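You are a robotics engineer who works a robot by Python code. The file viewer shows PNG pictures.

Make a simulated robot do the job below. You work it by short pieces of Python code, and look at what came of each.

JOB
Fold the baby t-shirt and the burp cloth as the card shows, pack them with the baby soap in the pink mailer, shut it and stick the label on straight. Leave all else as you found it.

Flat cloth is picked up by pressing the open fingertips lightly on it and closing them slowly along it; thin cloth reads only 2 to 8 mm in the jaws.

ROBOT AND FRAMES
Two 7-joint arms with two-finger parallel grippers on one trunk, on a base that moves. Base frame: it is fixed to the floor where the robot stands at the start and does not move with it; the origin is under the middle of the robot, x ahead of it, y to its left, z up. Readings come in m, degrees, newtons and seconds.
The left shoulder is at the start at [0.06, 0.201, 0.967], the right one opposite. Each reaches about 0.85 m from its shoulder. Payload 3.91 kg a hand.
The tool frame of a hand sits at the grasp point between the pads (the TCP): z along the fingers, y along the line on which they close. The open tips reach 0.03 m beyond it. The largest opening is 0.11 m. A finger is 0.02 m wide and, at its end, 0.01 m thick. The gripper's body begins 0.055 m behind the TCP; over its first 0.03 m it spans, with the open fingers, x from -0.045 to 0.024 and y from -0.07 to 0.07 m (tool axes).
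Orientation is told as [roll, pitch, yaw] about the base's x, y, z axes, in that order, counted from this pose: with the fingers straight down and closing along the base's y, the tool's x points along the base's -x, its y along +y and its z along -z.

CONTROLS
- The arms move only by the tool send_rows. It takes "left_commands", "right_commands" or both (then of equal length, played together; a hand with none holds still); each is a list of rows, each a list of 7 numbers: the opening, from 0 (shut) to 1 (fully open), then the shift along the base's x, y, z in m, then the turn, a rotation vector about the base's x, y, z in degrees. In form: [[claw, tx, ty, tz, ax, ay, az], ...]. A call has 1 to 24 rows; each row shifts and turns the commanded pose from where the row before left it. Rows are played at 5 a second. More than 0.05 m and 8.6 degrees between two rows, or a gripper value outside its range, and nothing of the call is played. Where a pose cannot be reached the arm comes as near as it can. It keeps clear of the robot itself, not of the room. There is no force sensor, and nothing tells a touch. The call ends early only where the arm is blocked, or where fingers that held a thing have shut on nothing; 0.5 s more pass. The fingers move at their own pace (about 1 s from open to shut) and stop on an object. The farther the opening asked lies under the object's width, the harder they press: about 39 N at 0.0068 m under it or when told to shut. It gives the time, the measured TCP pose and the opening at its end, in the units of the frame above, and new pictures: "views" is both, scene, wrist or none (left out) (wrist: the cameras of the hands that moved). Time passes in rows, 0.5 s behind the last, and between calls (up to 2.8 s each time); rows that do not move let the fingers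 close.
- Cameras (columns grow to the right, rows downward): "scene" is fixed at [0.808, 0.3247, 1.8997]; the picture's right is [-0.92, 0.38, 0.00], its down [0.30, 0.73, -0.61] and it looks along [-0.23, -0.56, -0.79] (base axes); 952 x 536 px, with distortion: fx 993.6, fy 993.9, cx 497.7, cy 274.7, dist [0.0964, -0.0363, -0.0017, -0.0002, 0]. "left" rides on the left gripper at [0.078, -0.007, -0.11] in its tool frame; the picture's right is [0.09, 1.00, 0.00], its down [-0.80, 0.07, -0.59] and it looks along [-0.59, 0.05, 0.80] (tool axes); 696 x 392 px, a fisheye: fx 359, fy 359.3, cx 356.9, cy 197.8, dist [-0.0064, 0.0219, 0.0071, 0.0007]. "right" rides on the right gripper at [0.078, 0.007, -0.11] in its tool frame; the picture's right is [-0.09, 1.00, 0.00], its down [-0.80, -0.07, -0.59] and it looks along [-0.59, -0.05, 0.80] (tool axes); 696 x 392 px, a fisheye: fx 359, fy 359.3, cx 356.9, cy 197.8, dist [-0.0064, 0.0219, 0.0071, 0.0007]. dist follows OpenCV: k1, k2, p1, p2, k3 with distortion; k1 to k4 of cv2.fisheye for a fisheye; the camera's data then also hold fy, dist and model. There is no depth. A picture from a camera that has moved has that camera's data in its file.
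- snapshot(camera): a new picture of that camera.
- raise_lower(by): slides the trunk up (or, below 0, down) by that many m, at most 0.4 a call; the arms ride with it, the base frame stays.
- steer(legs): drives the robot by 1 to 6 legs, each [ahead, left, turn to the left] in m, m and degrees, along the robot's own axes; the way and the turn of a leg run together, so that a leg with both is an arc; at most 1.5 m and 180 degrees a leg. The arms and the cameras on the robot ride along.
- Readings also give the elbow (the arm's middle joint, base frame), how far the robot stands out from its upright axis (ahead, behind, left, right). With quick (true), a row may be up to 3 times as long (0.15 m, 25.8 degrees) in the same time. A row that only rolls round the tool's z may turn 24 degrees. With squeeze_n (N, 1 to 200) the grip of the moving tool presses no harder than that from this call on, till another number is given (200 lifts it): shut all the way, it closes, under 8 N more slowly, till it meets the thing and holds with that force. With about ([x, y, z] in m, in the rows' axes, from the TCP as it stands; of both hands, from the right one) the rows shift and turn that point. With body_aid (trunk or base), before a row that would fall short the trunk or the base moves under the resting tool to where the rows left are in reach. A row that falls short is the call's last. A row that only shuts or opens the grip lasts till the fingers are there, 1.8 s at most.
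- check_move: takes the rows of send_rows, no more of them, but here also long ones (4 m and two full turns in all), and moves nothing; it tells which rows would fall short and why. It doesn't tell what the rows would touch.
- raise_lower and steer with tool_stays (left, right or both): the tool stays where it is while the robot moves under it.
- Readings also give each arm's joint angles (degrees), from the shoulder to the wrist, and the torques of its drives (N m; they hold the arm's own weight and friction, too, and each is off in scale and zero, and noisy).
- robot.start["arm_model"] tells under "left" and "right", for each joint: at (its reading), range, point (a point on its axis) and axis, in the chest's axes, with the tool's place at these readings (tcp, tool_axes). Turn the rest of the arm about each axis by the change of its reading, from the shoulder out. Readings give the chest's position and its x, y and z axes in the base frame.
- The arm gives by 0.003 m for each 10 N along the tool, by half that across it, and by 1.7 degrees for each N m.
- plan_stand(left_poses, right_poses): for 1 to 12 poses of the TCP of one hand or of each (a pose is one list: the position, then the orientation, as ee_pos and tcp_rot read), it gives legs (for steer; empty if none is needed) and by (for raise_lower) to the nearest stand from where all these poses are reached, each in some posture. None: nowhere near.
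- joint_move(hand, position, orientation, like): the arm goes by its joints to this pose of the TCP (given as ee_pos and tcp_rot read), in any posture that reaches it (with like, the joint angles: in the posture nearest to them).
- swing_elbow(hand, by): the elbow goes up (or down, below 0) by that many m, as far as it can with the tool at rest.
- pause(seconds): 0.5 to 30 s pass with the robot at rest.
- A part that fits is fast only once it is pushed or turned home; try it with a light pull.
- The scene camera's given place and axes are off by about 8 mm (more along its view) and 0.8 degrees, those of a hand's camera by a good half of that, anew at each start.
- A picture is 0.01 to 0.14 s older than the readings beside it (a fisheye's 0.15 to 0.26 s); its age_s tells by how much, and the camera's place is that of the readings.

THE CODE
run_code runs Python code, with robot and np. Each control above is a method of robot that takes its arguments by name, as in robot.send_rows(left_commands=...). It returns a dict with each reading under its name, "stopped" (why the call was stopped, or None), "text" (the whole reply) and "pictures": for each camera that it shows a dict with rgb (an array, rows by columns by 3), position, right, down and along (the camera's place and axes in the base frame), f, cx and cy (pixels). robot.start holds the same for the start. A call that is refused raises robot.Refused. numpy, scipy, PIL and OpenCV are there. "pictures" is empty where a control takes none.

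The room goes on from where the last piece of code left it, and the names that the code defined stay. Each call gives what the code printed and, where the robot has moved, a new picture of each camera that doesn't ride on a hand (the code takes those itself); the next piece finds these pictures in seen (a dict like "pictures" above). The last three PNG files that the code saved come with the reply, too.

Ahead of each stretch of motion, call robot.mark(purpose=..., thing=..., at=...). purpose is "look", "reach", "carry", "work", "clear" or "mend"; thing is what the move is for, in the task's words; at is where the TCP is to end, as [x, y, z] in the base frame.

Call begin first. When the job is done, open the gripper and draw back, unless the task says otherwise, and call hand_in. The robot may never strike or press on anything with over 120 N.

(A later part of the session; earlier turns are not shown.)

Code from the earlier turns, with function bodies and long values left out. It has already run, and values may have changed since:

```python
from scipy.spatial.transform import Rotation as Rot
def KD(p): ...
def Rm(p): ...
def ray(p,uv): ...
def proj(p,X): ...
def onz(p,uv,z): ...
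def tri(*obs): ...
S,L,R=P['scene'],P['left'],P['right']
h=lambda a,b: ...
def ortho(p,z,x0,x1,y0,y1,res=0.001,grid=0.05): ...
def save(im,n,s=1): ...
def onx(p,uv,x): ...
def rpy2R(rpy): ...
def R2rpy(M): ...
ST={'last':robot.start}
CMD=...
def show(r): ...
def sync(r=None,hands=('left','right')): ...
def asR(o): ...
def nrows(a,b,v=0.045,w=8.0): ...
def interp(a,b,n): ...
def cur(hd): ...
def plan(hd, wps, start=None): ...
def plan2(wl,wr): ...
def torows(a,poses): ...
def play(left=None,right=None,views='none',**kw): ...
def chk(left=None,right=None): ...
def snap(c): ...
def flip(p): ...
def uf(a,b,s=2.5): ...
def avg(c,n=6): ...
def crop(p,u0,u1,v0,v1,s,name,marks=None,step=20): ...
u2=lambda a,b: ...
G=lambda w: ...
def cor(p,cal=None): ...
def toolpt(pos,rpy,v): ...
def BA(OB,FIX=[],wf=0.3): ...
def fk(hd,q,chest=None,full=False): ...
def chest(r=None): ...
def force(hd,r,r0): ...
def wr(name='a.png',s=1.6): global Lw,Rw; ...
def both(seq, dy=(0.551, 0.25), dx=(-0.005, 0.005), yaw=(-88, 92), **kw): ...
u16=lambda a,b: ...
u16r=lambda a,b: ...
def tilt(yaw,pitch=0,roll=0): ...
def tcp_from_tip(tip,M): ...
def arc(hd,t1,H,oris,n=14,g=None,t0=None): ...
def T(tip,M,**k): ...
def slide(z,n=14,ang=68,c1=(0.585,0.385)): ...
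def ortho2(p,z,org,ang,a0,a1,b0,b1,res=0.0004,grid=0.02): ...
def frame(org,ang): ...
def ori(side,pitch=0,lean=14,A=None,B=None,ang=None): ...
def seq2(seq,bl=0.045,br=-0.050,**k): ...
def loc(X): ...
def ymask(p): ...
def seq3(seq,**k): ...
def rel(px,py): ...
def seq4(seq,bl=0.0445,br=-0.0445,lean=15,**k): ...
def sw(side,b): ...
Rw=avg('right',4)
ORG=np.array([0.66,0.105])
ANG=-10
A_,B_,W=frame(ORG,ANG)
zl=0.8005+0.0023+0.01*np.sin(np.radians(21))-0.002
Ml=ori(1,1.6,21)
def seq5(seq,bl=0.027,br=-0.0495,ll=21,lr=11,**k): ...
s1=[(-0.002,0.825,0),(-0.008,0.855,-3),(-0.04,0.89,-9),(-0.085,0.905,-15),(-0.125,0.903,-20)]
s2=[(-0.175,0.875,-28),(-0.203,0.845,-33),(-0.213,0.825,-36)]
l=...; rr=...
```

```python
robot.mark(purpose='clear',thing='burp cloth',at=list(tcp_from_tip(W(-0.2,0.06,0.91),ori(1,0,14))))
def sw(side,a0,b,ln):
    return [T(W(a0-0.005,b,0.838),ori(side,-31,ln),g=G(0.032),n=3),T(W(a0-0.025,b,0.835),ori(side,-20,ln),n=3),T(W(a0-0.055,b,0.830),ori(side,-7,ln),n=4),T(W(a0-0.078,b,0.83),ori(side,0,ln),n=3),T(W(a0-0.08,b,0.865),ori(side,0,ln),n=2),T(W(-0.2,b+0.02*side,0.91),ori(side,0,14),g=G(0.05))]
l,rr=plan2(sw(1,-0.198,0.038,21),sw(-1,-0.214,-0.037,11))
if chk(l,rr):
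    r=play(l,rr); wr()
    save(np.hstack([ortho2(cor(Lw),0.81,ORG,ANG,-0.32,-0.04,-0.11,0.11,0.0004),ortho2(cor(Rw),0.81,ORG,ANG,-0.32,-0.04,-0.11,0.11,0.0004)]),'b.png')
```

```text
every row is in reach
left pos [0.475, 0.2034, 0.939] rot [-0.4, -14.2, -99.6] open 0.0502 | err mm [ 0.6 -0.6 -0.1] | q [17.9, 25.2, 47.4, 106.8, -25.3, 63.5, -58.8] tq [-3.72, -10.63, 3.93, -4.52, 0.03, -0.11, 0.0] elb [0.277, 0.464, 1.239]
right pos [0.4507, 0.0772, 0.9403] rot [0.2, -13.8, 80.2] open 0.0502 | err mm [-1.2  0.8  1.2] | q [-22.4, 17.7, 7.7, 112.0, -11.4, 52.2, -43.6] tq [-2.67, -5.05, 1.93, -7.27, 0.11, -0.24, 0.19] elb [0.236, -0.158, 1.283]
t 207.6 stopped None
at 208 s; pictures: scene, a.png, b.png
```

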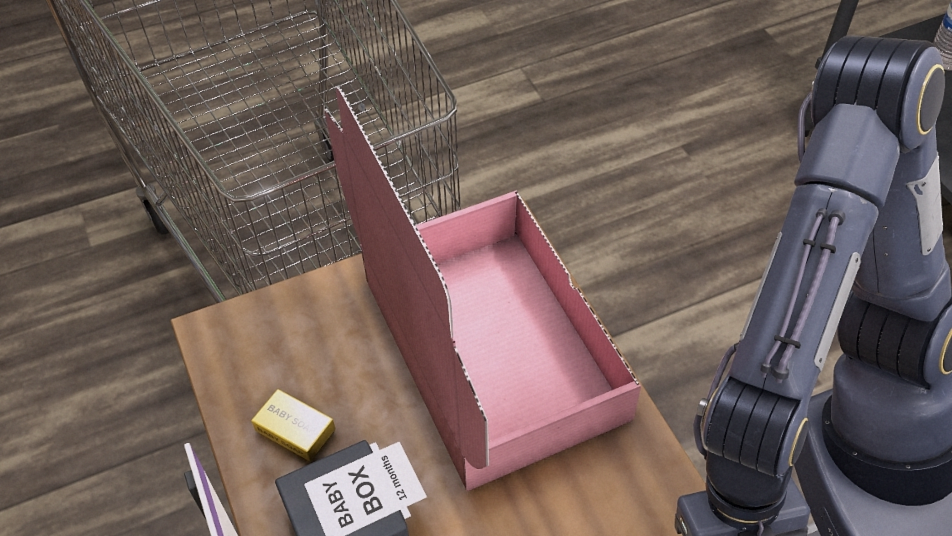

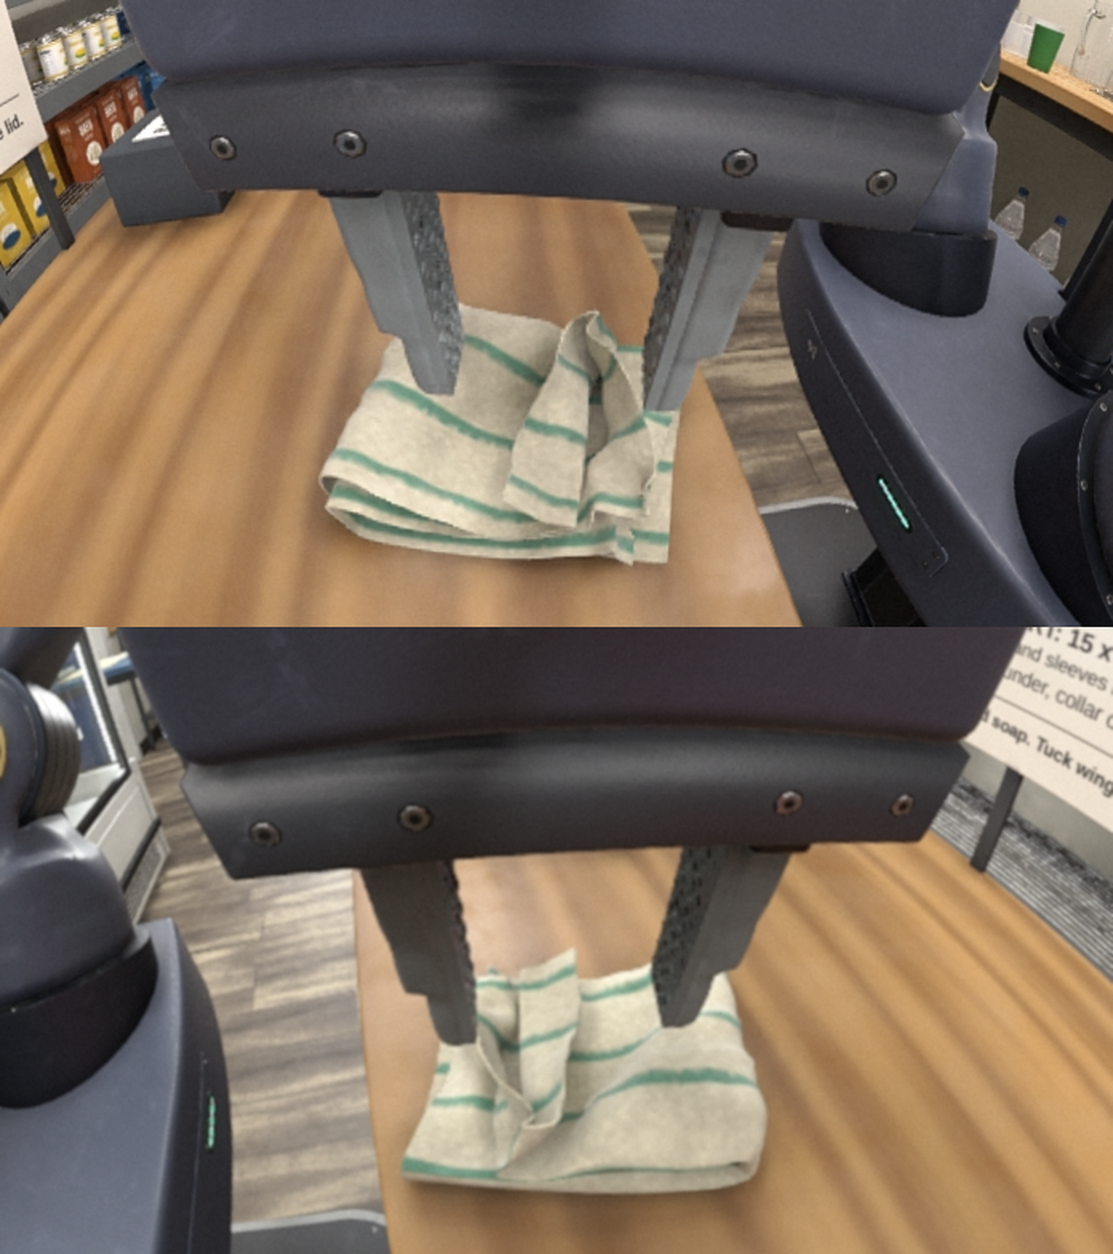

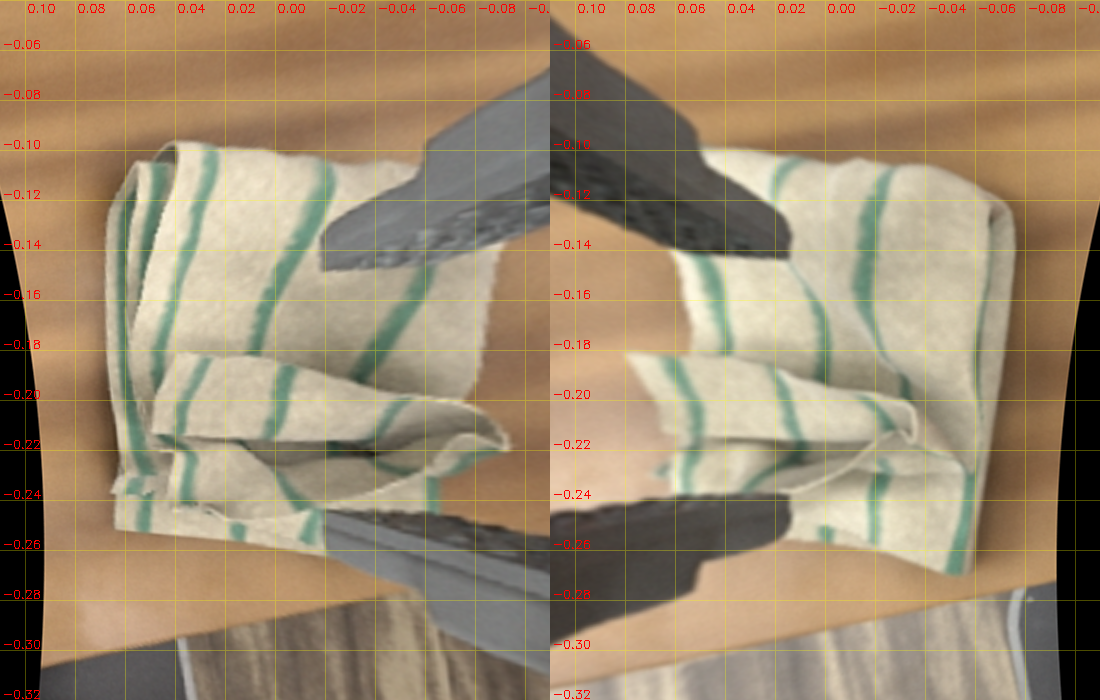

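```python
robot.mark(purpose='work',thing='burp cloth',at=list(tcp_from_tip(W(-0.275,0.03,0.814),ori(1,15,22))))
Mr=ori(-1,0,15); zr=0.8005+0.0046+0.0026-0.0012
l,rr=plan2([T(W(-0.15,0.04,0.86),ori(1,30,22),g=G(0.006)),T(W(-0.155,0.03,0.835),ori(1,40,22),n=2),T(W(-0.165,0.03,0.821),ori(1,40,22),n=3)],
           [T(W(-0.15,-0.036,0.86),Mr,g=G(0.04)),T(W(-0.15,-0.038,0.825),Mr),T(W(-0.15,-0.042,zr),Mr)])
l2=plan('left',[T(W(-0.205,0.028,0.821),ori(1,40,22),v=0.012),T(W(-0.235,0.028,0.817),ori(1,28,22),v=0.01),T(W(-0.258,0.028,0.812),ori(1,10,22),v=0.008)],start=l[-1])
if chk(l+l2,rr):
    r=play(l+l2,rr); wr()
```

```text
every row is in reach
left pos [0.4173, 0.187, 0.8399] rot [-11.1, -21.5, -95.8] open 0.0062 | err mm [-0.2 -0.6  0.5] | q [21.5, 36.4, 44.2, 118.5, -26.4, 50.0, -56.4] tq [-3.98, -10.38, 4.3, -3.14, 0.34, 0.15, -0.04] elb [0.327, 0.48, 1.198]
right pos [0.5026, 0.0829, 0.8379] rot [-0.1, -14.7, 79.8] open 0.0402 | err mm [-1.   0.9  2.4] | q [-17.2, 34.7, 4.5, 109.5, -14.9, 36.2, -47.2] tq [-3.49, -5.81, 1.48, -5.01, 0.1, -0.11, 0.21] elb [0.325, -0.127, 1.248]
t 212.2 stopped None
at 212 s; pictures: scene, a.png
```

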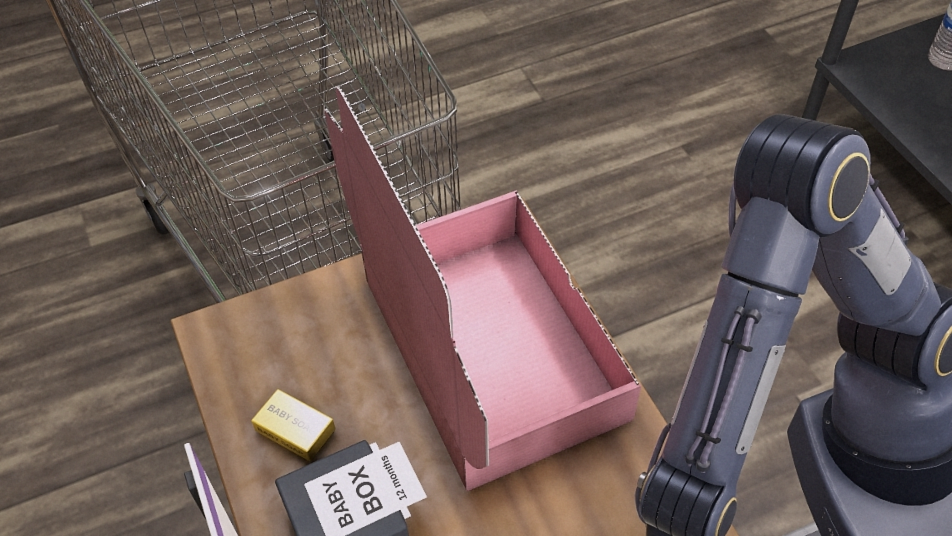

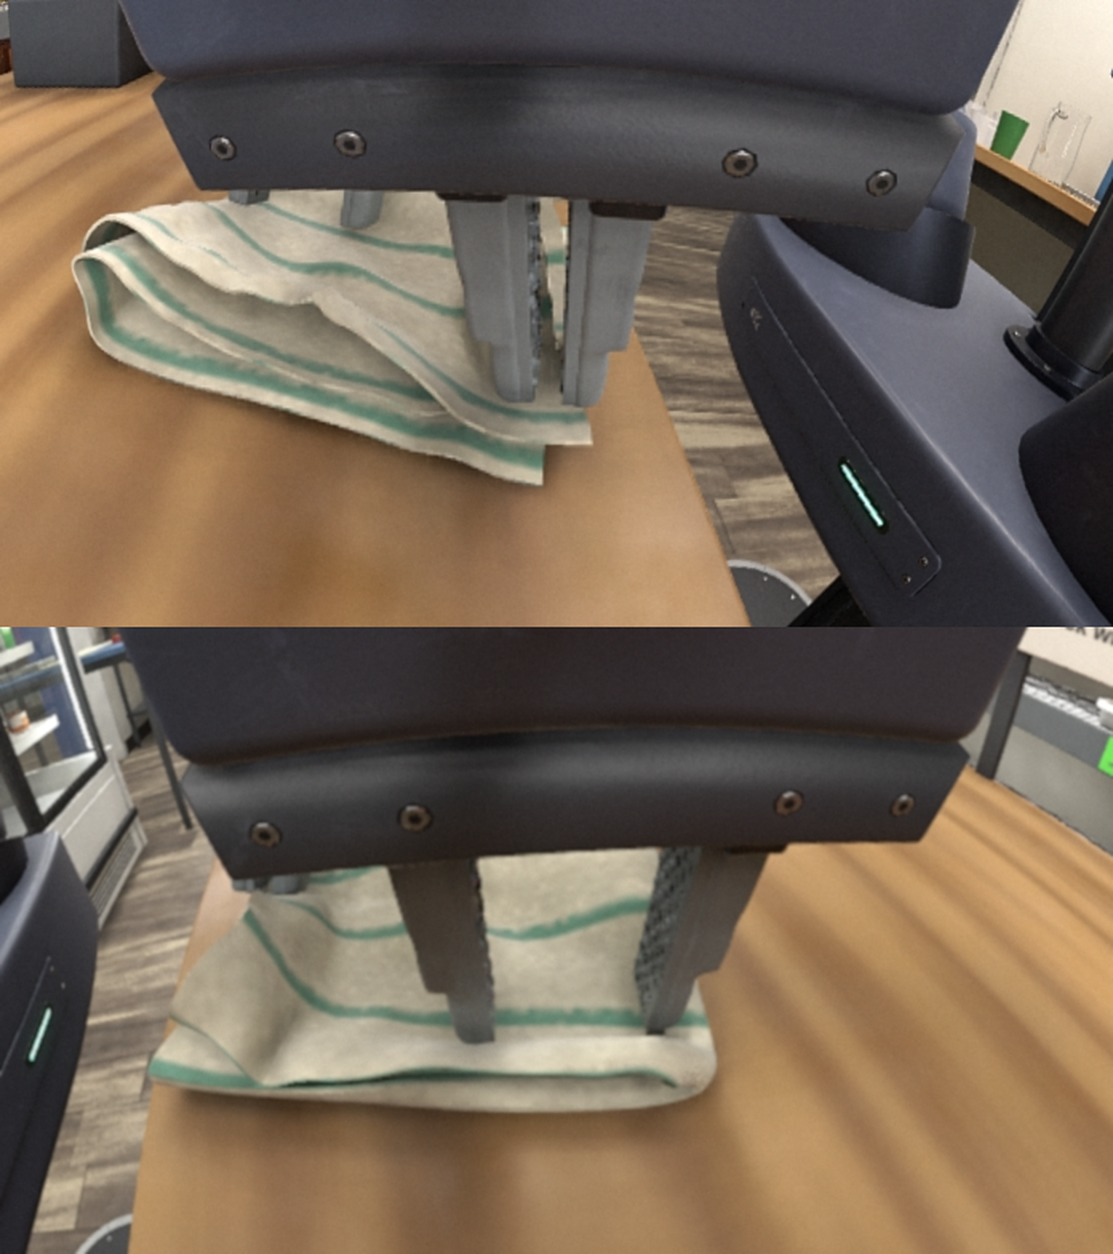

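```python
Sw=snap('scene');Sw['cam']='scene'
print('shelf leg',onz(cor(S),(803,136),0))
for z in (0.15,0.2,0.25): print(z,onz(cor(S),(820,65),z),onz(cor(S),(952,205),z))
print('cart',[onz(cor(S),u,0) for u in [(160,232),(328,160)]], [onz(cor(S),u,z) for u in [(455,100),(232,200)] for z in (0.8,0.9)])
print(ST['last']['stands out'],ST['last']['robot x, y, heading'])
```

```text
shelf leg [-0.672  -1.1121  0.    ]
0.15 [-0.7347 -1.1994  0.15  ] [-0.7392 -0.6781  0.15  ]
0.2 [-0.6906 -1.1558  0.2   ] [-0.695  -0.6494  0.2   ]
0.25 [-0.6464 -1.1121  0.25  ] [-0.6507 -0.6207  0.25  ]
cart [array([ 0.9616, -1.4384, -0.    ]), array([ 0.5139, -1.5165,  0.    ])] [array([ 0.4133, -0.7881,  0.8   ]), array([ 0.4492, -0.6865,  0.9   ]), array([ 0.789 , -0.7155,  0.8   ]), array([ 0.7906, -0.6206,  0.9   ])]
[0.48, 0.29, 0.44, 0.31] [0.0777, 0.1172, -0.3]
at 212 s; pictures: none, as the robot has not moved
```

```python
Ml=ori(1,0,21); zl=0.8073
l0=plan('left',[T(W(-0.258,0.029,0.835),ori(1,5,21),n=2),T(W(-0.2,0.034,0.835),Ml,g=G(0.02),n=2),T(W(-0.2,0.034,0.815),Ml,n=2),T(W(-0.2,0.034,zl),Ml,n=2)])
def rigid(p0,M0,c0,c1,ang,n,g):
    out=[]
    for k in range(1,n+1):
        t=k/n; Q=Rot.from_euler('z',ang*t,degrees=True).as_matrix(); c=np.r_[c0,0]+(np.r_[c1,0]-np.r_[c0,0])*t
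        out.append((c+Q@(p0-np.r_[c0,0]),Q@M0,g))
    return out
c0=np.array([0.402,0.153]);c1=np.array([0.339,0.153])
pR,MR,gR=cur('right')
l1=rigid(l0[-1][0],Ml,c0,c1,14,7,G(0.02)); r1=rigid(pR,MR,c0,c1,14,7,gR)
r0=[(pR,MR,gR)]*len(l0)
robot.mark(purpose='work',thing='burp cloth',at=list(l1[-1][0]))
if chk(l0+l1,r0+r1):
    r=play(l0+l1,r0+r1); wr()
```

```text
every row is in reach
left pos [0.398, 0.1994, 0.8362] rot [0.2, -21.0, -86.0] open 0.0203 | err mm [-0.3 -0.1  0.9] | q [19.7, 24.3, 39.0, 132.8, -31.0, 29.5, -42.4] tq [-1.82, -7.29, 2.89, -2.13, 0.1, 0.23, -0.07] elb [0.272, 0.468, 1.241]
right pos [0.454, 0.11, 0.8363] rot [-0.1, -14.6, 93.8] open 0.0402 | err mm [-0.8  1.3  0.8] | q [-20.0, 34.1, 8.2, 114.5, -15.7, 35.8, -53.7] tq [-2.9, -6.57, 2.21, -4.44, 0.25, -0.07, 0.19] elb [0.319, -0.12, 1.253]
t 215.6 stopped None
at 216 s; pictures: scene, a.png
```

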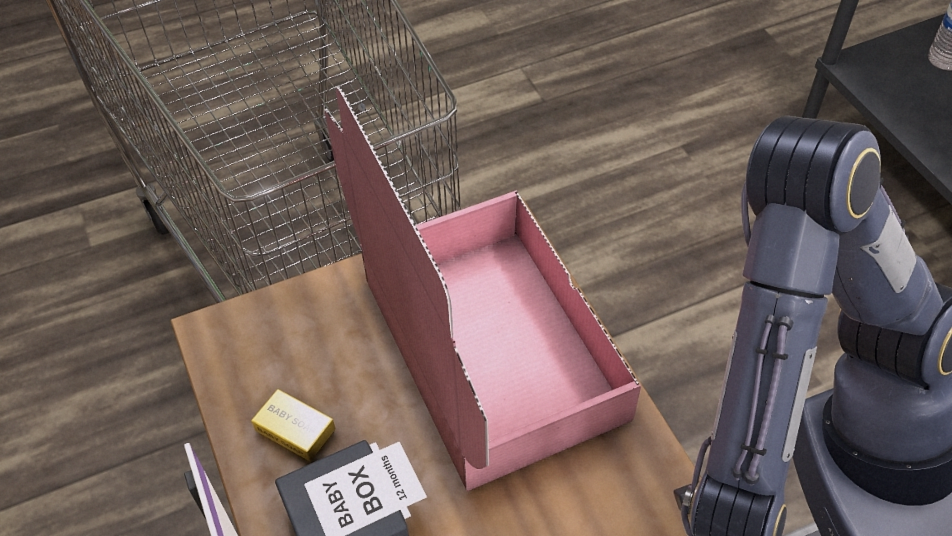

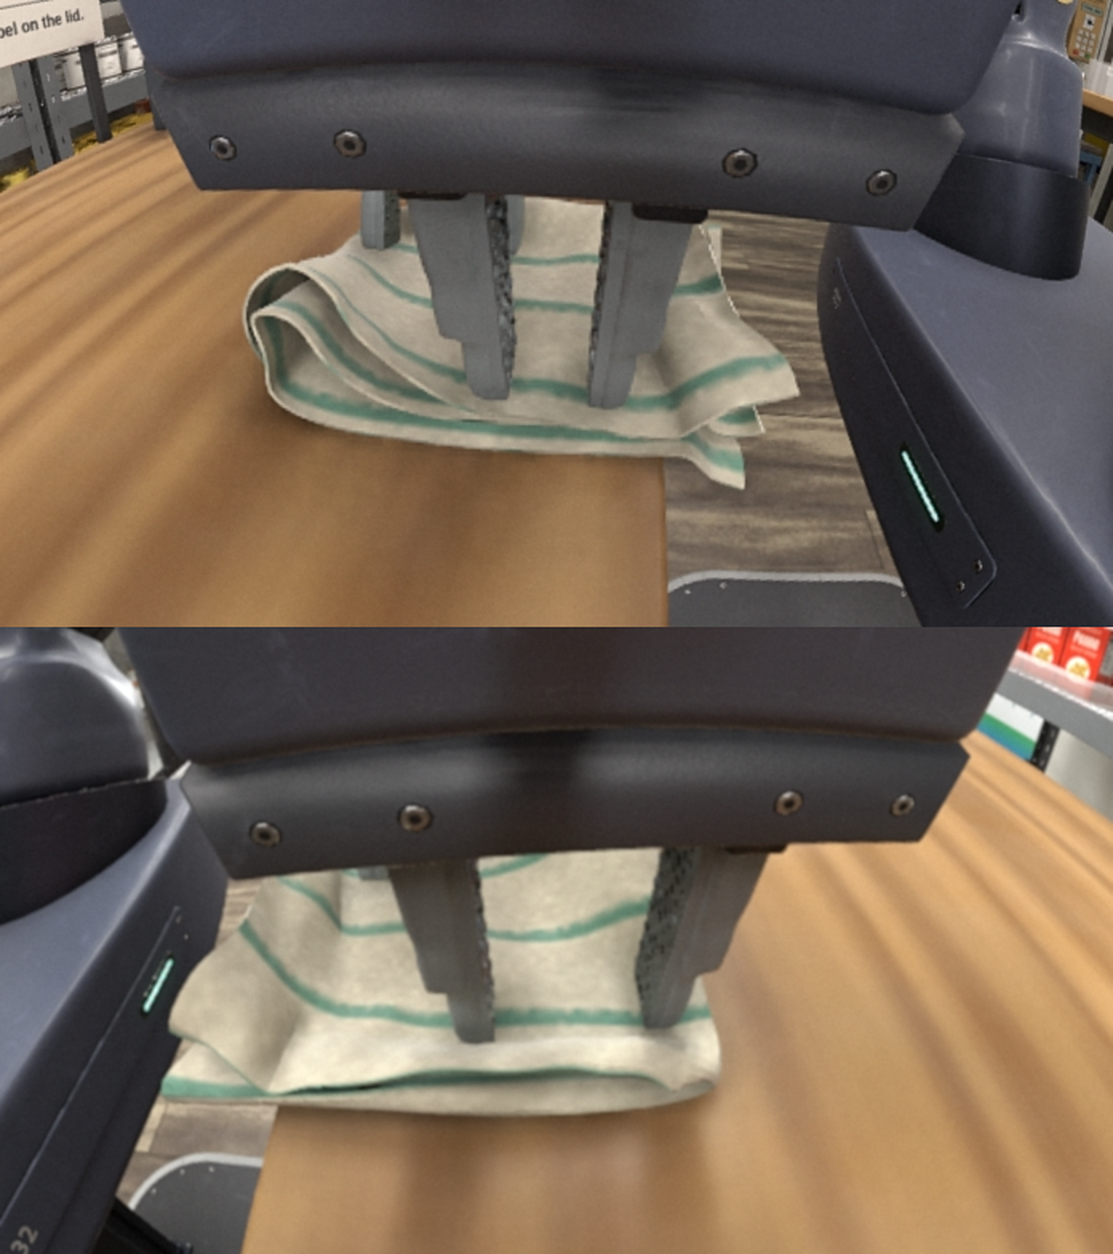

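```python
robot.mark(purpose='clear',thing='burp cloth',at=list(CMD['left']['p']+[0,0.01,0.06]))
l,rr=plan2([dict(p=CMD['left']['p']+[0,0.0,0.035],n=2),dict(p=CMD['left']['p']+[0.01,0.02,0.07],g=G(0.07))],[dict(p=CMD['right']['p']+[0,0,0.035],n=2),dict(p=CMD['right']['p']+[-0.01,-0.01,0.07],g=G(0.07))])
r=play(l,rr)
robot.mark(purpose='reach',thing='burp cloth',at=[0.28,0.2,0.84])
r=robot.steer(legs=[[-0.22,0.02,0]]); sync(r); show(r); print(r['robot x, y, heading'])
ORG=np.array([0.371,0.155]);ANG=2.3;A_,B_,W=frame(ORG,ANG)
l,rr=plan2([T(W(-0.11,0.06,0.865),ori(1,-35,16)),T(W(-0.07,0.045,0.825),ori(1,-65,14))],[T(W(-0.11,-0.06,0.865),ori(-1,-35,14)),T(W(-0.07,-0.045,0.825),ori(-1,-65,14))])
if not r['stopped'] and chk(l,rr):
    r=play(l,rr); wr()
```

```text
left pos [0.4078, 0.2188, 0.9052] rot [-0.1, -21.0, -85.8] open 0.0699 | err mm [-0.5 -0.7 -0.1] | q [31.2, 12.7, 51.0, 126.8, -13.7, 44.3, -57.4] tq [-2.28, -6.71, 2.83, -4.69, 0.11, -0.14, 0.0] elb [0.204, 0.467, 1.264]
right pos [0.4436, 0.0997, 0.9061] rot [0.0, -14.6, 93.7] open 0.0702 | err mm [-1.2  1.   0.6] | q [-20.0, 23.8, 11.5, 113.0, -12.0, 47.8, -54.5] tq [-2.76, -5.24, 2.05, -6.87, 0.17, -0.14, 0.19] elb [0.269, -0.147, 1.274]
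t 217.1 stopped None
left pos [0.1905, 0.2385, 0.9053] rot [-0.1, -21.0, -85.9] open 0.0699 | err mm [0. 0. 0.] | q [31.2, 12.7, 51.0, 126.7, -13.7, 44.3, -57.4] tq [-2.36, -6.92, 2.96, -4.77, 0.14, -0.01, -0.03] elb [-0.014, 0.487, 1.264]
right pos [0.2258, 0.1196, 0.9057] rot [0.1, -14.6, 93.6] open 0.0702 | err mm [0. 0. 0.] | q [-20.0, 23.9, 11.5, 112.9, -12.0, 47.8, -54.4] tq [-2.37, -5.36, 2.45, -7.19, 0.28, 0.05, 0.11] elb [0.05, -0.127, 1.274]
t 218.9 stopped None
[-0.1359, 0.1386, 0.1]
every row is in reach
left pos [0.2725, 0.2035, 0.8382] rot [65.8, -6.0, -100.5] open 0.0699 | err mm [-0.1  0.2  0.9] | q [-1.0, 50.2, 22.5, 145.3, -161.3, 80.4, 61.0] tq [-3.54, -10.93, 3.08, -0.25, -0.65, 0.88, -0.07] elb [0.182, 0.408, 1.172]
right pos [0.2764, 0.0984, 0.8377] rot [-65.6, -5.8, 104.8] open 0.0702 | err mm [-0.4 -0.5  0.4] | q [-28.5, 47.6, -2.6, 142.6, -163.3, 70.4, 79.8] tq [-2.71, -6.49, 0.84, -0.83, -0.18, 1.28, 0.13] elb [0.141, -0.031, 1.223]
t 222.4 stopped None
at 222 s; pictures: scene, a.png
```

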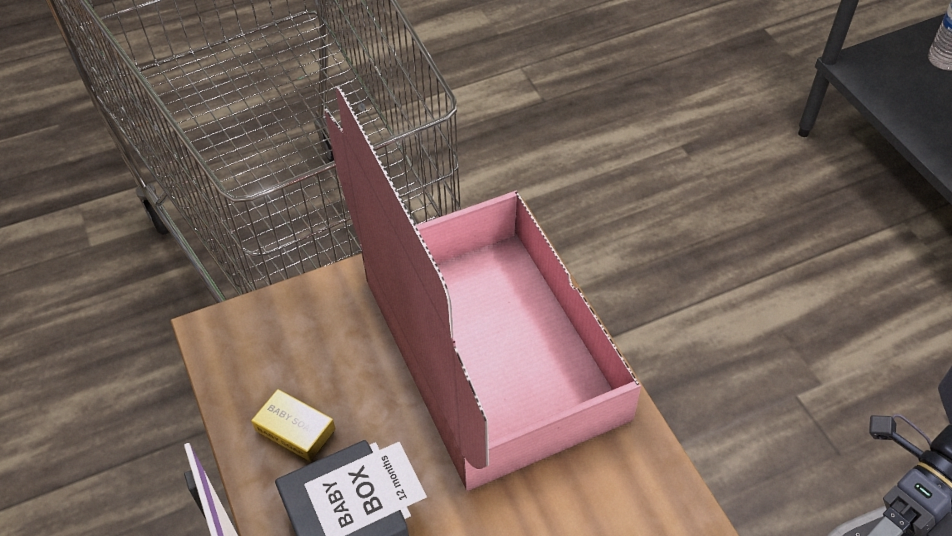

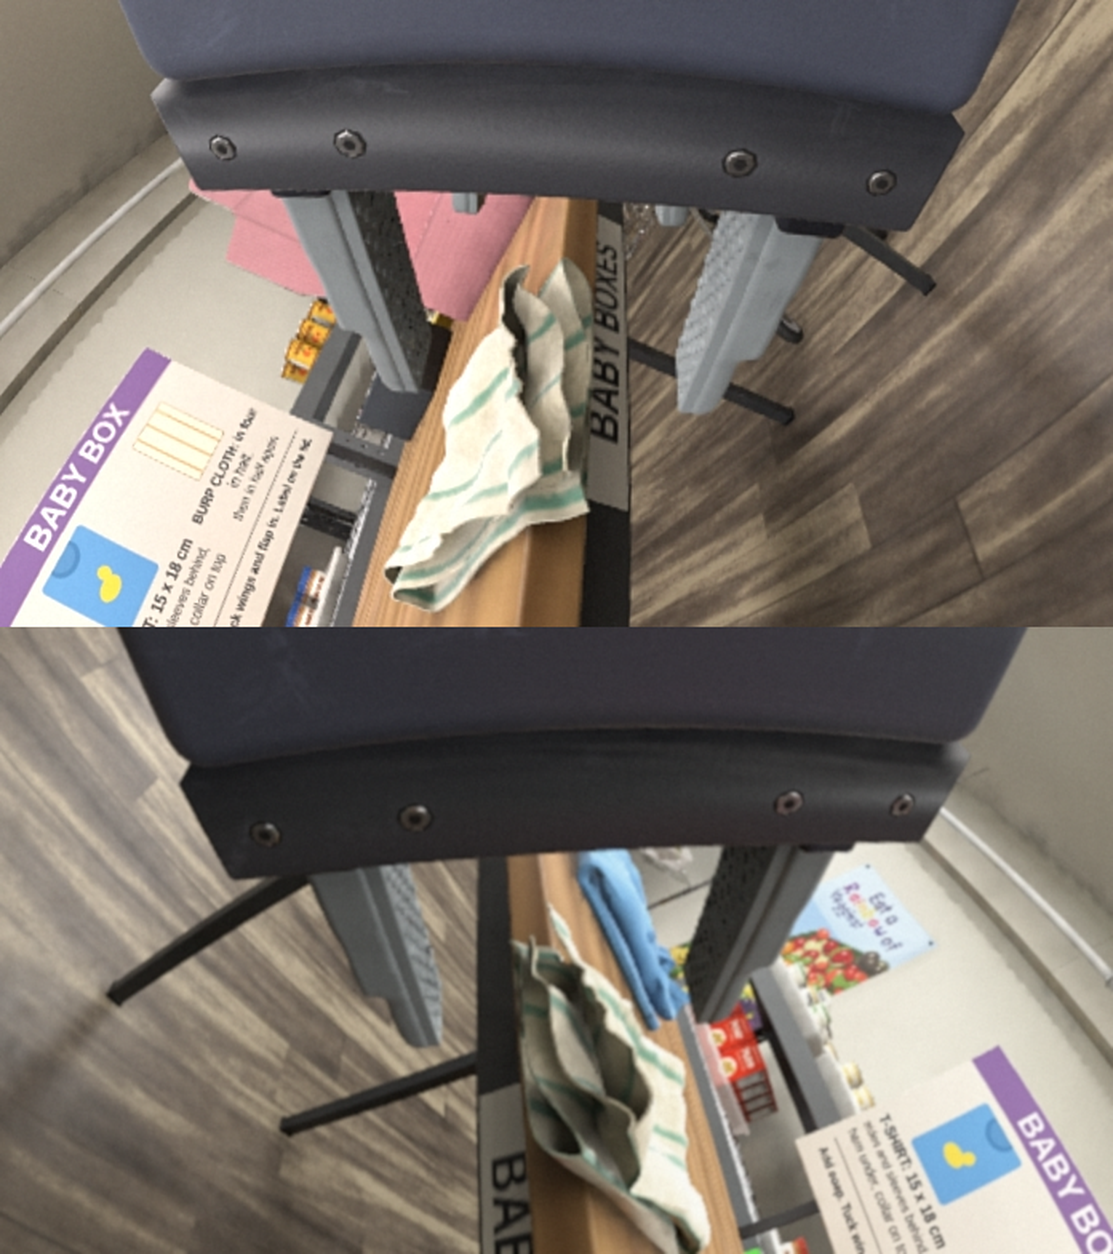

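```python
for n,a,b in [('bot L',(587,514),(511,941)),('top L',(521,507),(550,904)),('near fold R',(566,258),(575,1143)),('top fold R',(527,266),(630,1113))]:
    X,e=tri((cor(Lw),u16(*a)),(cor(Rw),u16r(*b))); print(n,loc(X),e)
def tipc(hd,w=None):
    p,M,g=cur(hd); w=g*0.11 if w is None else w
    return [p+M@np.array([sx*0.01,sy*w/2,0.03]) for sx in(1,-1) for sy in(1,-1)]
l,rr=plan2([T(W(-0.035,0.04,0.807),ori(1,-65,14)),T(W(-0.006,0.036,0.800),ori(1,-65,14))],[T(W(-0.035,-0.04,0.807),ori(-1,-65,14)),T(W(-0.006,-0.036,0.800),ori(-1,-65,14))])
chk(l,rr)
print('edge',[loc(onz(cor(Lw),u16(*q),0.8005)) for q in [(527,600),(540,210)]],[loc(onz(cor(Rw),u16r(*q),0.8005)) for q in [(540,870),(600,1240)]])
```

```text
bot L [-0.0217  0.0534  0.7863] [0.0005, 0.0005]
top L [-0.026   0.0613  0.8113] [0.0006, 0.0006]
near fold R [-0.0349 -0.0691  0.8095] [0.0008, 0.0008]
top fold R [-0.0274 -0.0604  0.826 ] [0.0013, 0.0013]
left hand would fall short: row 1, 2 (row 1: joint 5 at its end (1 is at the shoulder); short by 0.004 m and 0.0 degrees; another posture of the arm reaches the last pose; with body_aid the robot looks for a place from which the rows are in reach)
right hand would fall short: row 1, 2 (row 1: joint 5 at its end (1 is at the shoulder); short by 0.017 m and 0.0 degrees; another posture of the arm reaches the last pose; with body_aid the robot looks for a place from which the rows are in reach)
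edge [array([-0.0117,  0.0864,  0.8005]), array([ 0.0468, -0.25  ,  0.8005])] [array([-0.0053,  0.1257,  0.8005]), array([ 0.0039, -0.0883,  0.8005])]
at 222 s; pictures: scene
```

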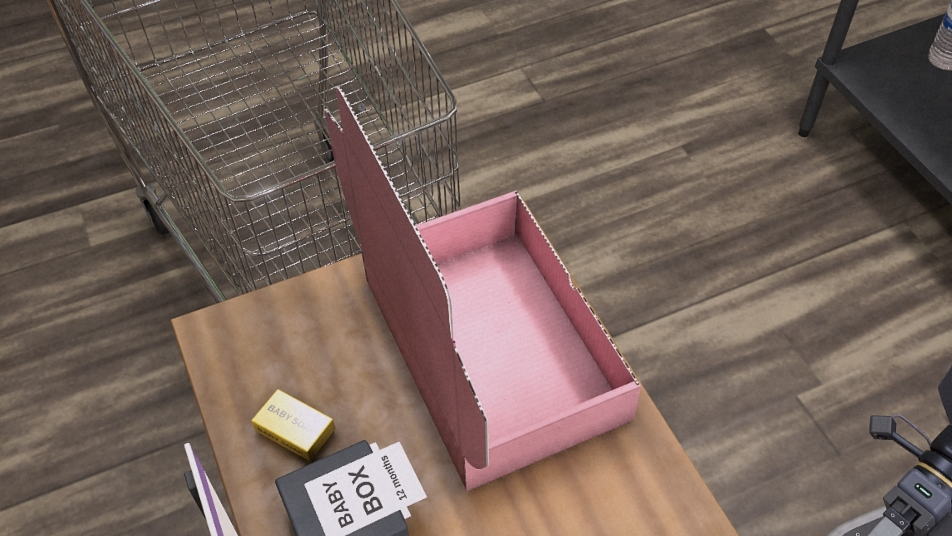

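```python
for pt,ln in [(-55,14),(-55,22),(-60,22),(-60,28),(-50,18),(-48,24)]:
    l,rr=plan2([T(W(-0.04,0.04,0.81),ori(1,pt,ln)),T(W(-0.006,0.036,0.800),ori(1,pt,ln))],[T(W(-0.04,-0.04,0.81),ori(-1,pt,ln)),T(W(-0.006,-0.036,0.800),ori(-1,pt,ln))])
    print(pt,ln,end=' '); chk(l,rr)
```

```text
-55 14 every row is in reach
-55 22 every row is in reach
-60 22 left hand would fall short: row 1, 2, 3 (row 1: joint 5 at its end (1 is at the shoulder); short by 0.007 m and 2.0 degrees; another posture of the arm reaches the last pose; with body_aid the robot looks for a place from which the rows are in reach)
right hand would fall short: row 1, 2, 3 (row 1: joint 5 at its end (1 is at the shoulder); short by 0.015 m and 4.0 degrees; another posture of the arm reaches the last pose; with body_aid the robot looks for a place from which the rows are in reach)
-60 28 left hand would fall short: row 1, 2, 3 (row 1: joint 5 at its end (1 is at the shoulder); short by 0.013 m and 5.0 degrees; another posture of the arm reaches the last pose; with body_aid the robot looks for a place from which the rows are in reach)
right hand would fall short: row 1, 2, 3 (row 1: joint 5 at its end (1 is at the shoulder); short by 0.017 m and 7.0 degrees; another posture of the arm reaches the last pose; with body_aid the robot looks for a place from which the rows are in reach)
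-50 18 every row is in reach
-48 24 every row is in reach
at 222 s; pictures: scene
```

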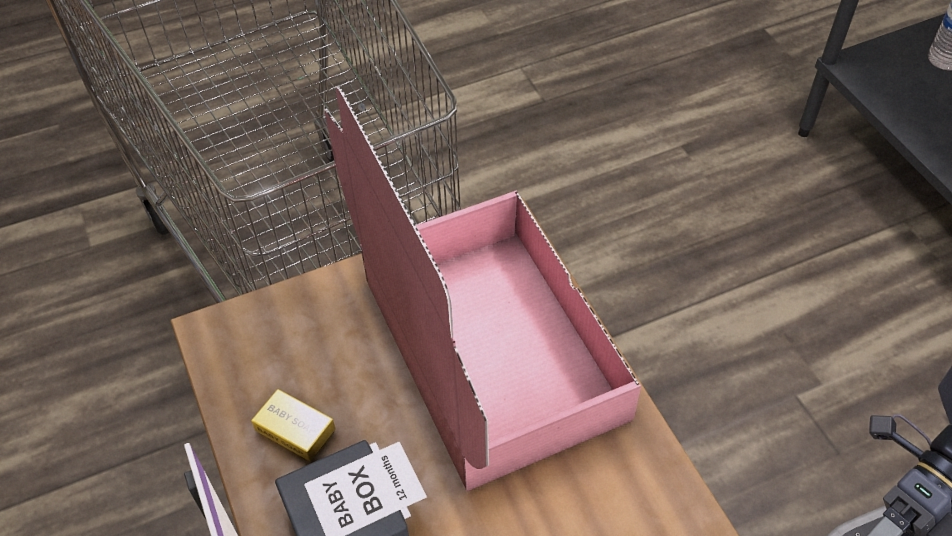

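```python
print(CMD)
wr()
```

```text
{'left': {'p': array([0.2726, 0.2033, 0.8373]), 'R': array([[ 0.1801,  0.4223,  0.8884],
       [ 0.9783,  0.017 , -0.2064],
       [-0.1022,  0.9063, -0.4101]]), 'g': np.float64(0.6363636363636365)}, 'right': {'p': array([0.2768, 0.0989, 0.8373]), 'R': array([[ 0.258 , -0.4223,  0.869 ],
       [-0.9607, -0.017 ,  0.277 ],
       [-0.1022, -0.9063, -0.4101]]), 'g': np.float64(0.6363636363636365)}}
at 222 s; pictures: a.png
```

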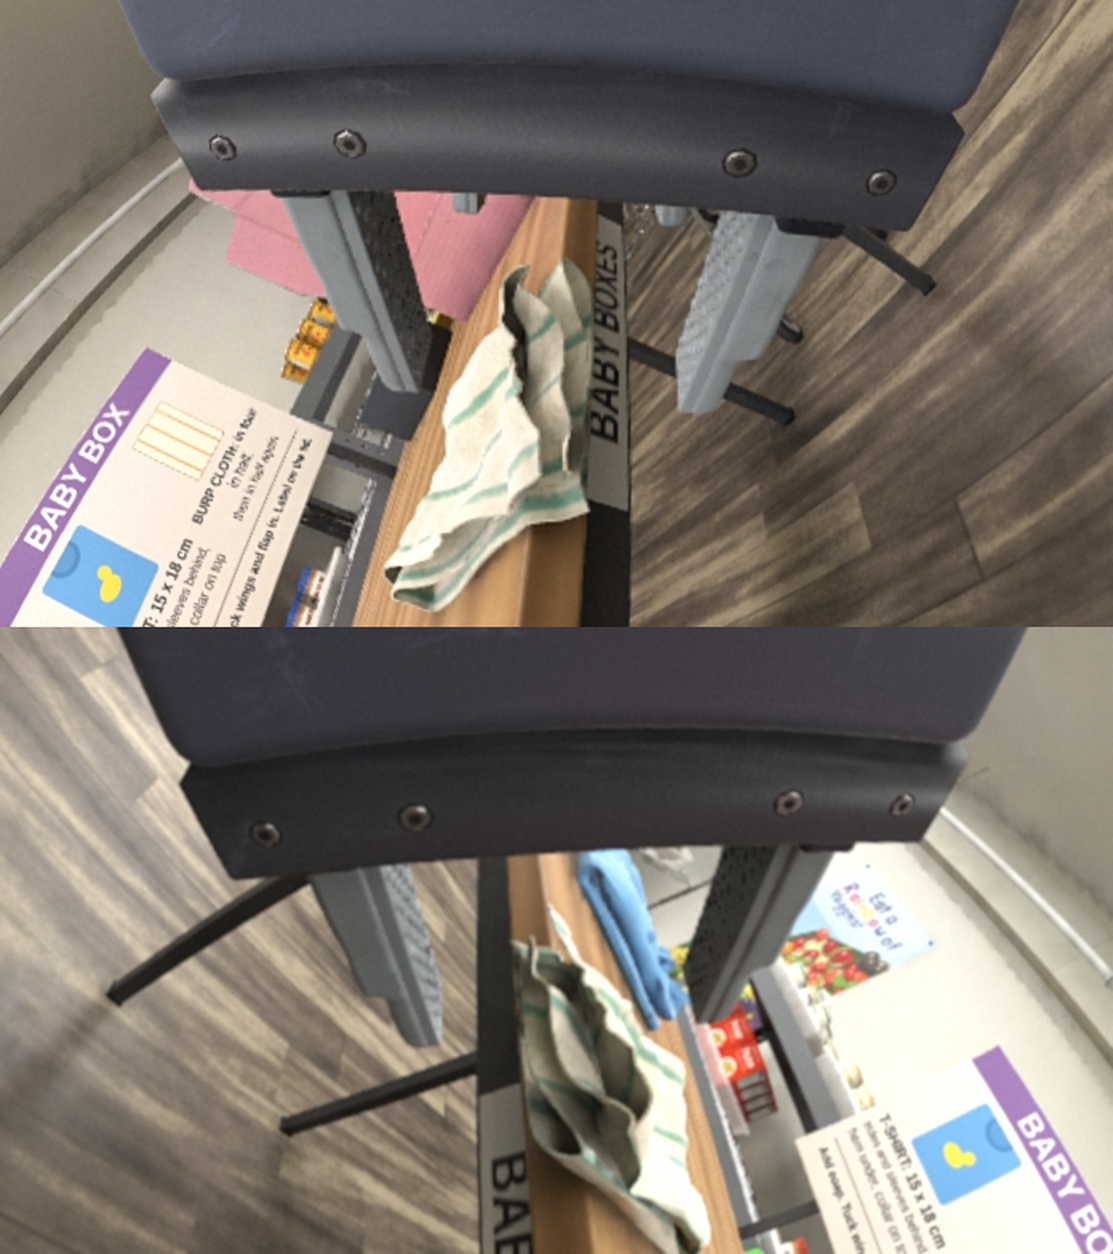

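```python
print(ORG,ANG)
def upv(M):
    u=M[:,1]; return u if u[2]>0 else -u
def LT(side,a,b,z,g,pitch=-55,lean=14,**k):
    M=ori(side,pitch,lean); return T(W(a,b,z)+upv(M)*g/2,M,g=G(g),**k)
bl,br=0.036,-0.046
wl=[LT(1,-0.045,bl,0.766,0.09,v=0.02),LT(1,-0.012,bl,0.768,0.09,v=0.012)]
wr_=[LT(-1,-0.045,br,0.766,0.09,v=0.02),LT(-1,-0.012,br,0.768,0.09,v=0.012)]
l,r_=plan2(wl+[LT(1,-0.009,bl,0.803,0.06),LT(1,-0.009,bl,0.803,0.004)],wr_+[LT(-1,-0.009,br,0.803,0.06),LT(-1,-0.009,br,0.803,0.004)])
ok=chk(l,r_)
print(len(l))
```

```text
[0.371 0.155] 2.3
every row is in reach
8
at 222 s; pictures: scene
```

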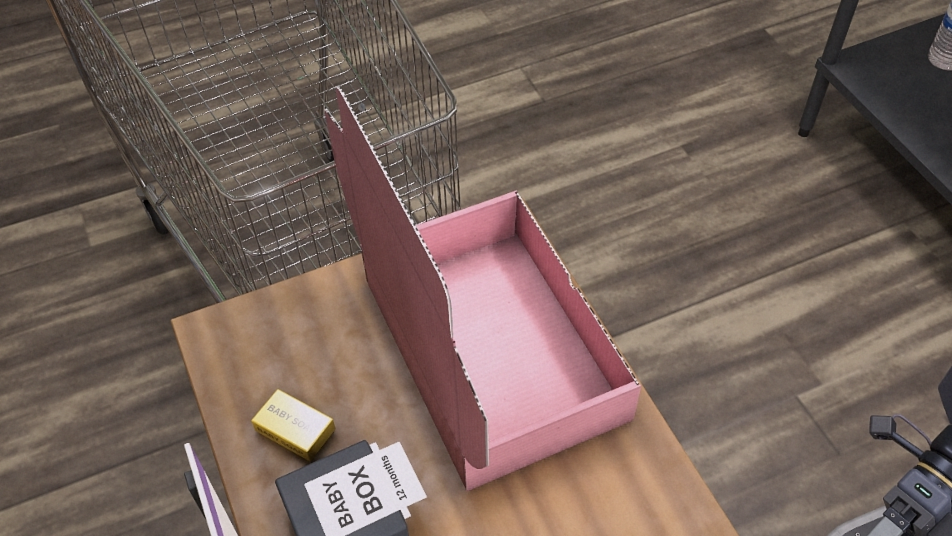

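```python
robot.mark(purpose='reach',thing='burp cloth',at=list(wl[-1]['p']))
l,r_=plan2(wl,wr_); r=play(l,r_); wr()
```

```text
left pos [0.3591, 0.1979, 0.8226] rot [55.9, -8.0, -99.2] open 0.0899 | err mm [-0.1  0.1  1. ] | q [2.9, 46.0, 22.3, 127.4, -154.6, 50.6, 52.7] tq [-4.4, -12.42, 3.97, -1.9, -0.61, 0.82, -0.06] elb [0.165, 0.43, 1.184]
right pos [0.3627, 0.1, 0.8214] rot [-56.0, -8.0, 103.9] open 0.0902 | err mm [-0.4 -1.4 -0.2] | q [-16.4, 44.8, 2.0, 125.2, -163.9, 42.8, 70.1] tq [-3.26, -7.6, 1.73, -3.83, -0.23, 1.03, 0.11] elb [0.15, -0.084, 1.216]
t 224.2 stopped None
at 224 s; pictures: scene, a.png
```

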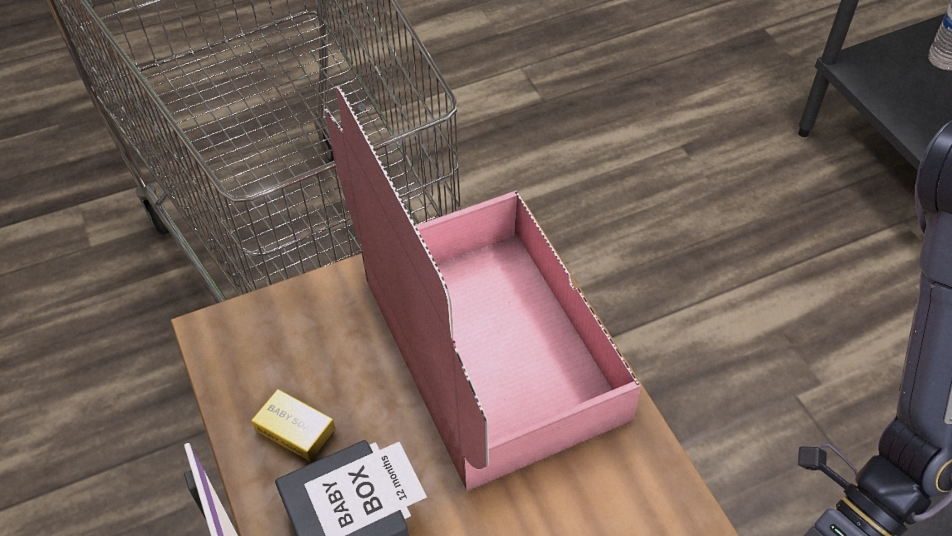

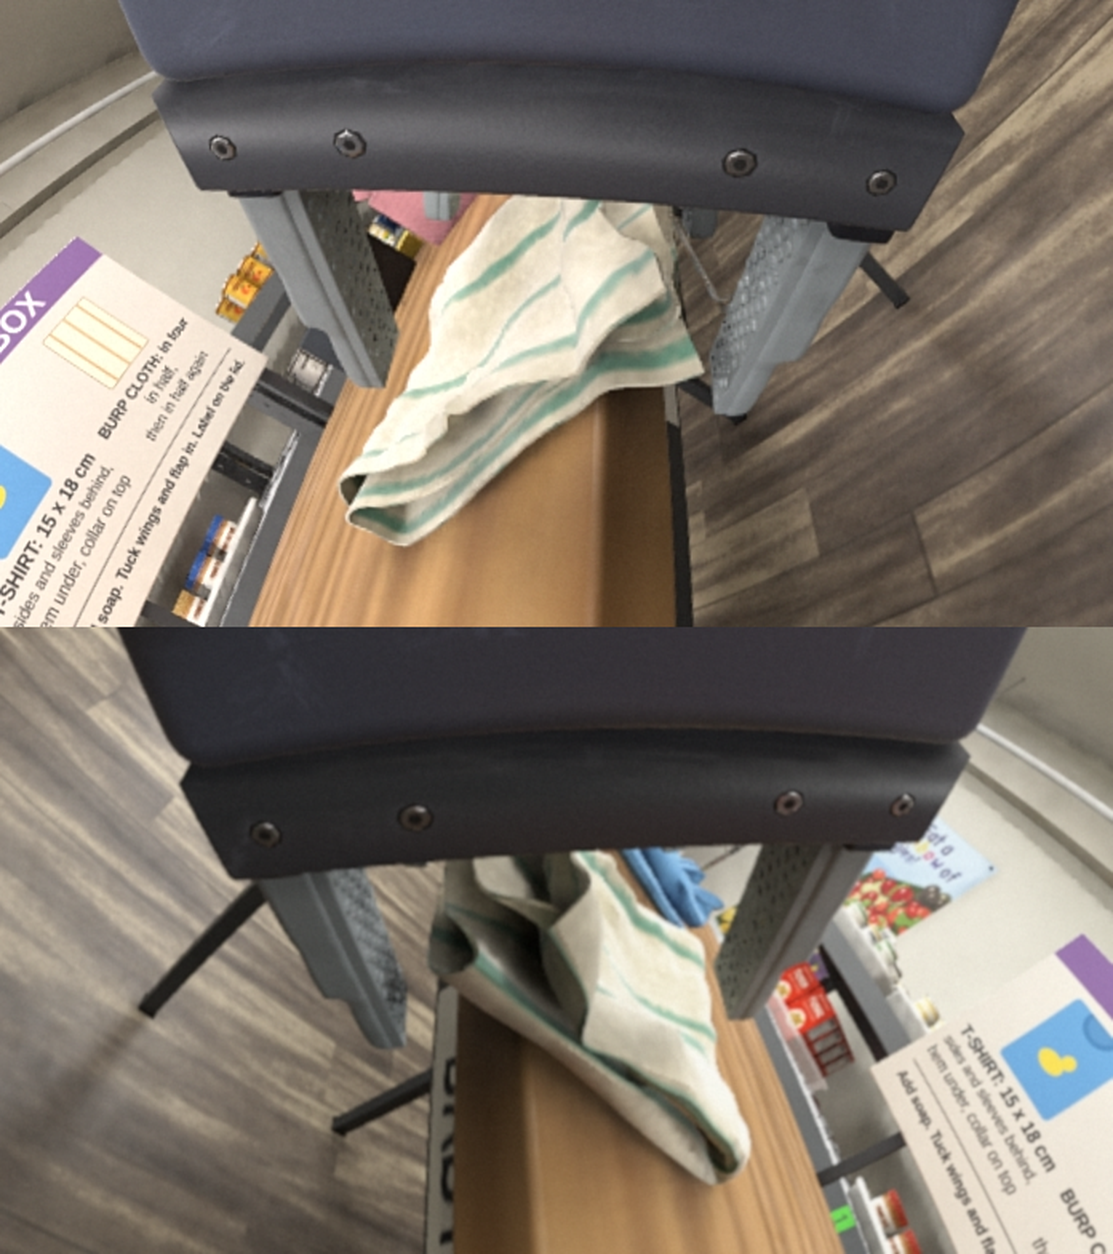

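```python
for p,f,pts in ((Lw,u16,[(604,400),(600,520),(597,620)]),(Rw,u16r,[(526,1045),(528,1150),(531,1245)])):
    q=cor(p)
    print([np.round(loc(onz(q,f(*a),0.8005)),4) for a in pts])
    for b in ((0.036,) if p is Lw else (-0.046,)):
        pass
# table lower edge of top
for p,f,pts in ((Lw,u16,[(664,400),(676,620)]),(Rw,u16r,[(458,1000),(452,1245)])):
    q=cor(p); print([np.round(loc(onz(q,f(*a),0.77)),4) for a in pts])
```

```text
[array([-0.004 ,  0.0549,  0.8005]), array([-0.0035,  0.0877,  0.8005]), array([-0.0037,  0.1098,  0.8005])]
[array([-0.0001, -0.0687,  0.8005]), array([-0.0025, -0.0989,  0.8005]), array([-0.004 , -0.1206,  0.8005])]
[array([0.0042, 0.0318, 0.77  ]), array([0.0045, 0.1005, 0.77  ])]
[array([ 0.0075, -0.0288,  0.77  ]), array([ 0.0067, -0.1103,  0.77  ])]
at 224 s; pictures: none, as the robot has not moved
```

```python
wl=[LT(1,-0.008,bl,0.795,0.075,v=0.012),LT(1,-0.005,bl,0.806,0.055,n=2),LT(1,-0.005,bl,0.806,0.0,n=6)]
wr_=[LT(-1,-0.008,br,0.795,0.075,v=0.012),LT(-1,-0.005,br,0.806,0.055,n=2),LT(-1,-0.005,br,0.806,0.0,n=6)]
l,r_=plan2(wl,wr_); l+= [l[-1]]*2; r_+=[r_[-1]]*2
robot.mark(purpose='reach',thing='burp cloth',at=list(wl[-1]['p']))
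if chk(l,r_): r=play(l,r_); wr()
```

```text
every row is in reach
left pos [0.3401, 0.1973, 0.8244] rot [56.2, -7.9, -99.3] open 0.0043 | err mm [-0.3  0.2  1.7] | q [2.4, 45.5, 23.0, 131.0, -154.5, 54.0, 53.9] tq [-3.41, -10.05, 3.07, -1.01, -0.26, 0.4, -0.02] elb [0.163, 0.429, 1.187]
right pos [0.3438, 0.0999, 0.8233] rot [-56.0, -7.8, 103.8] open 0.0041 | err mm [-0.5 -0.7  0.6] | q [-18.0, 43.8, 1.8, 128.7, -162.8, 45.3, 70.8] tq [-3.56, -6.46, 1.77, -2.51, -0.08, 0.74, 0.1] elb [0.144, -0.081, 1.221]
t 226.7 stopped None
at 227 s; pictures: scene, a.png
```

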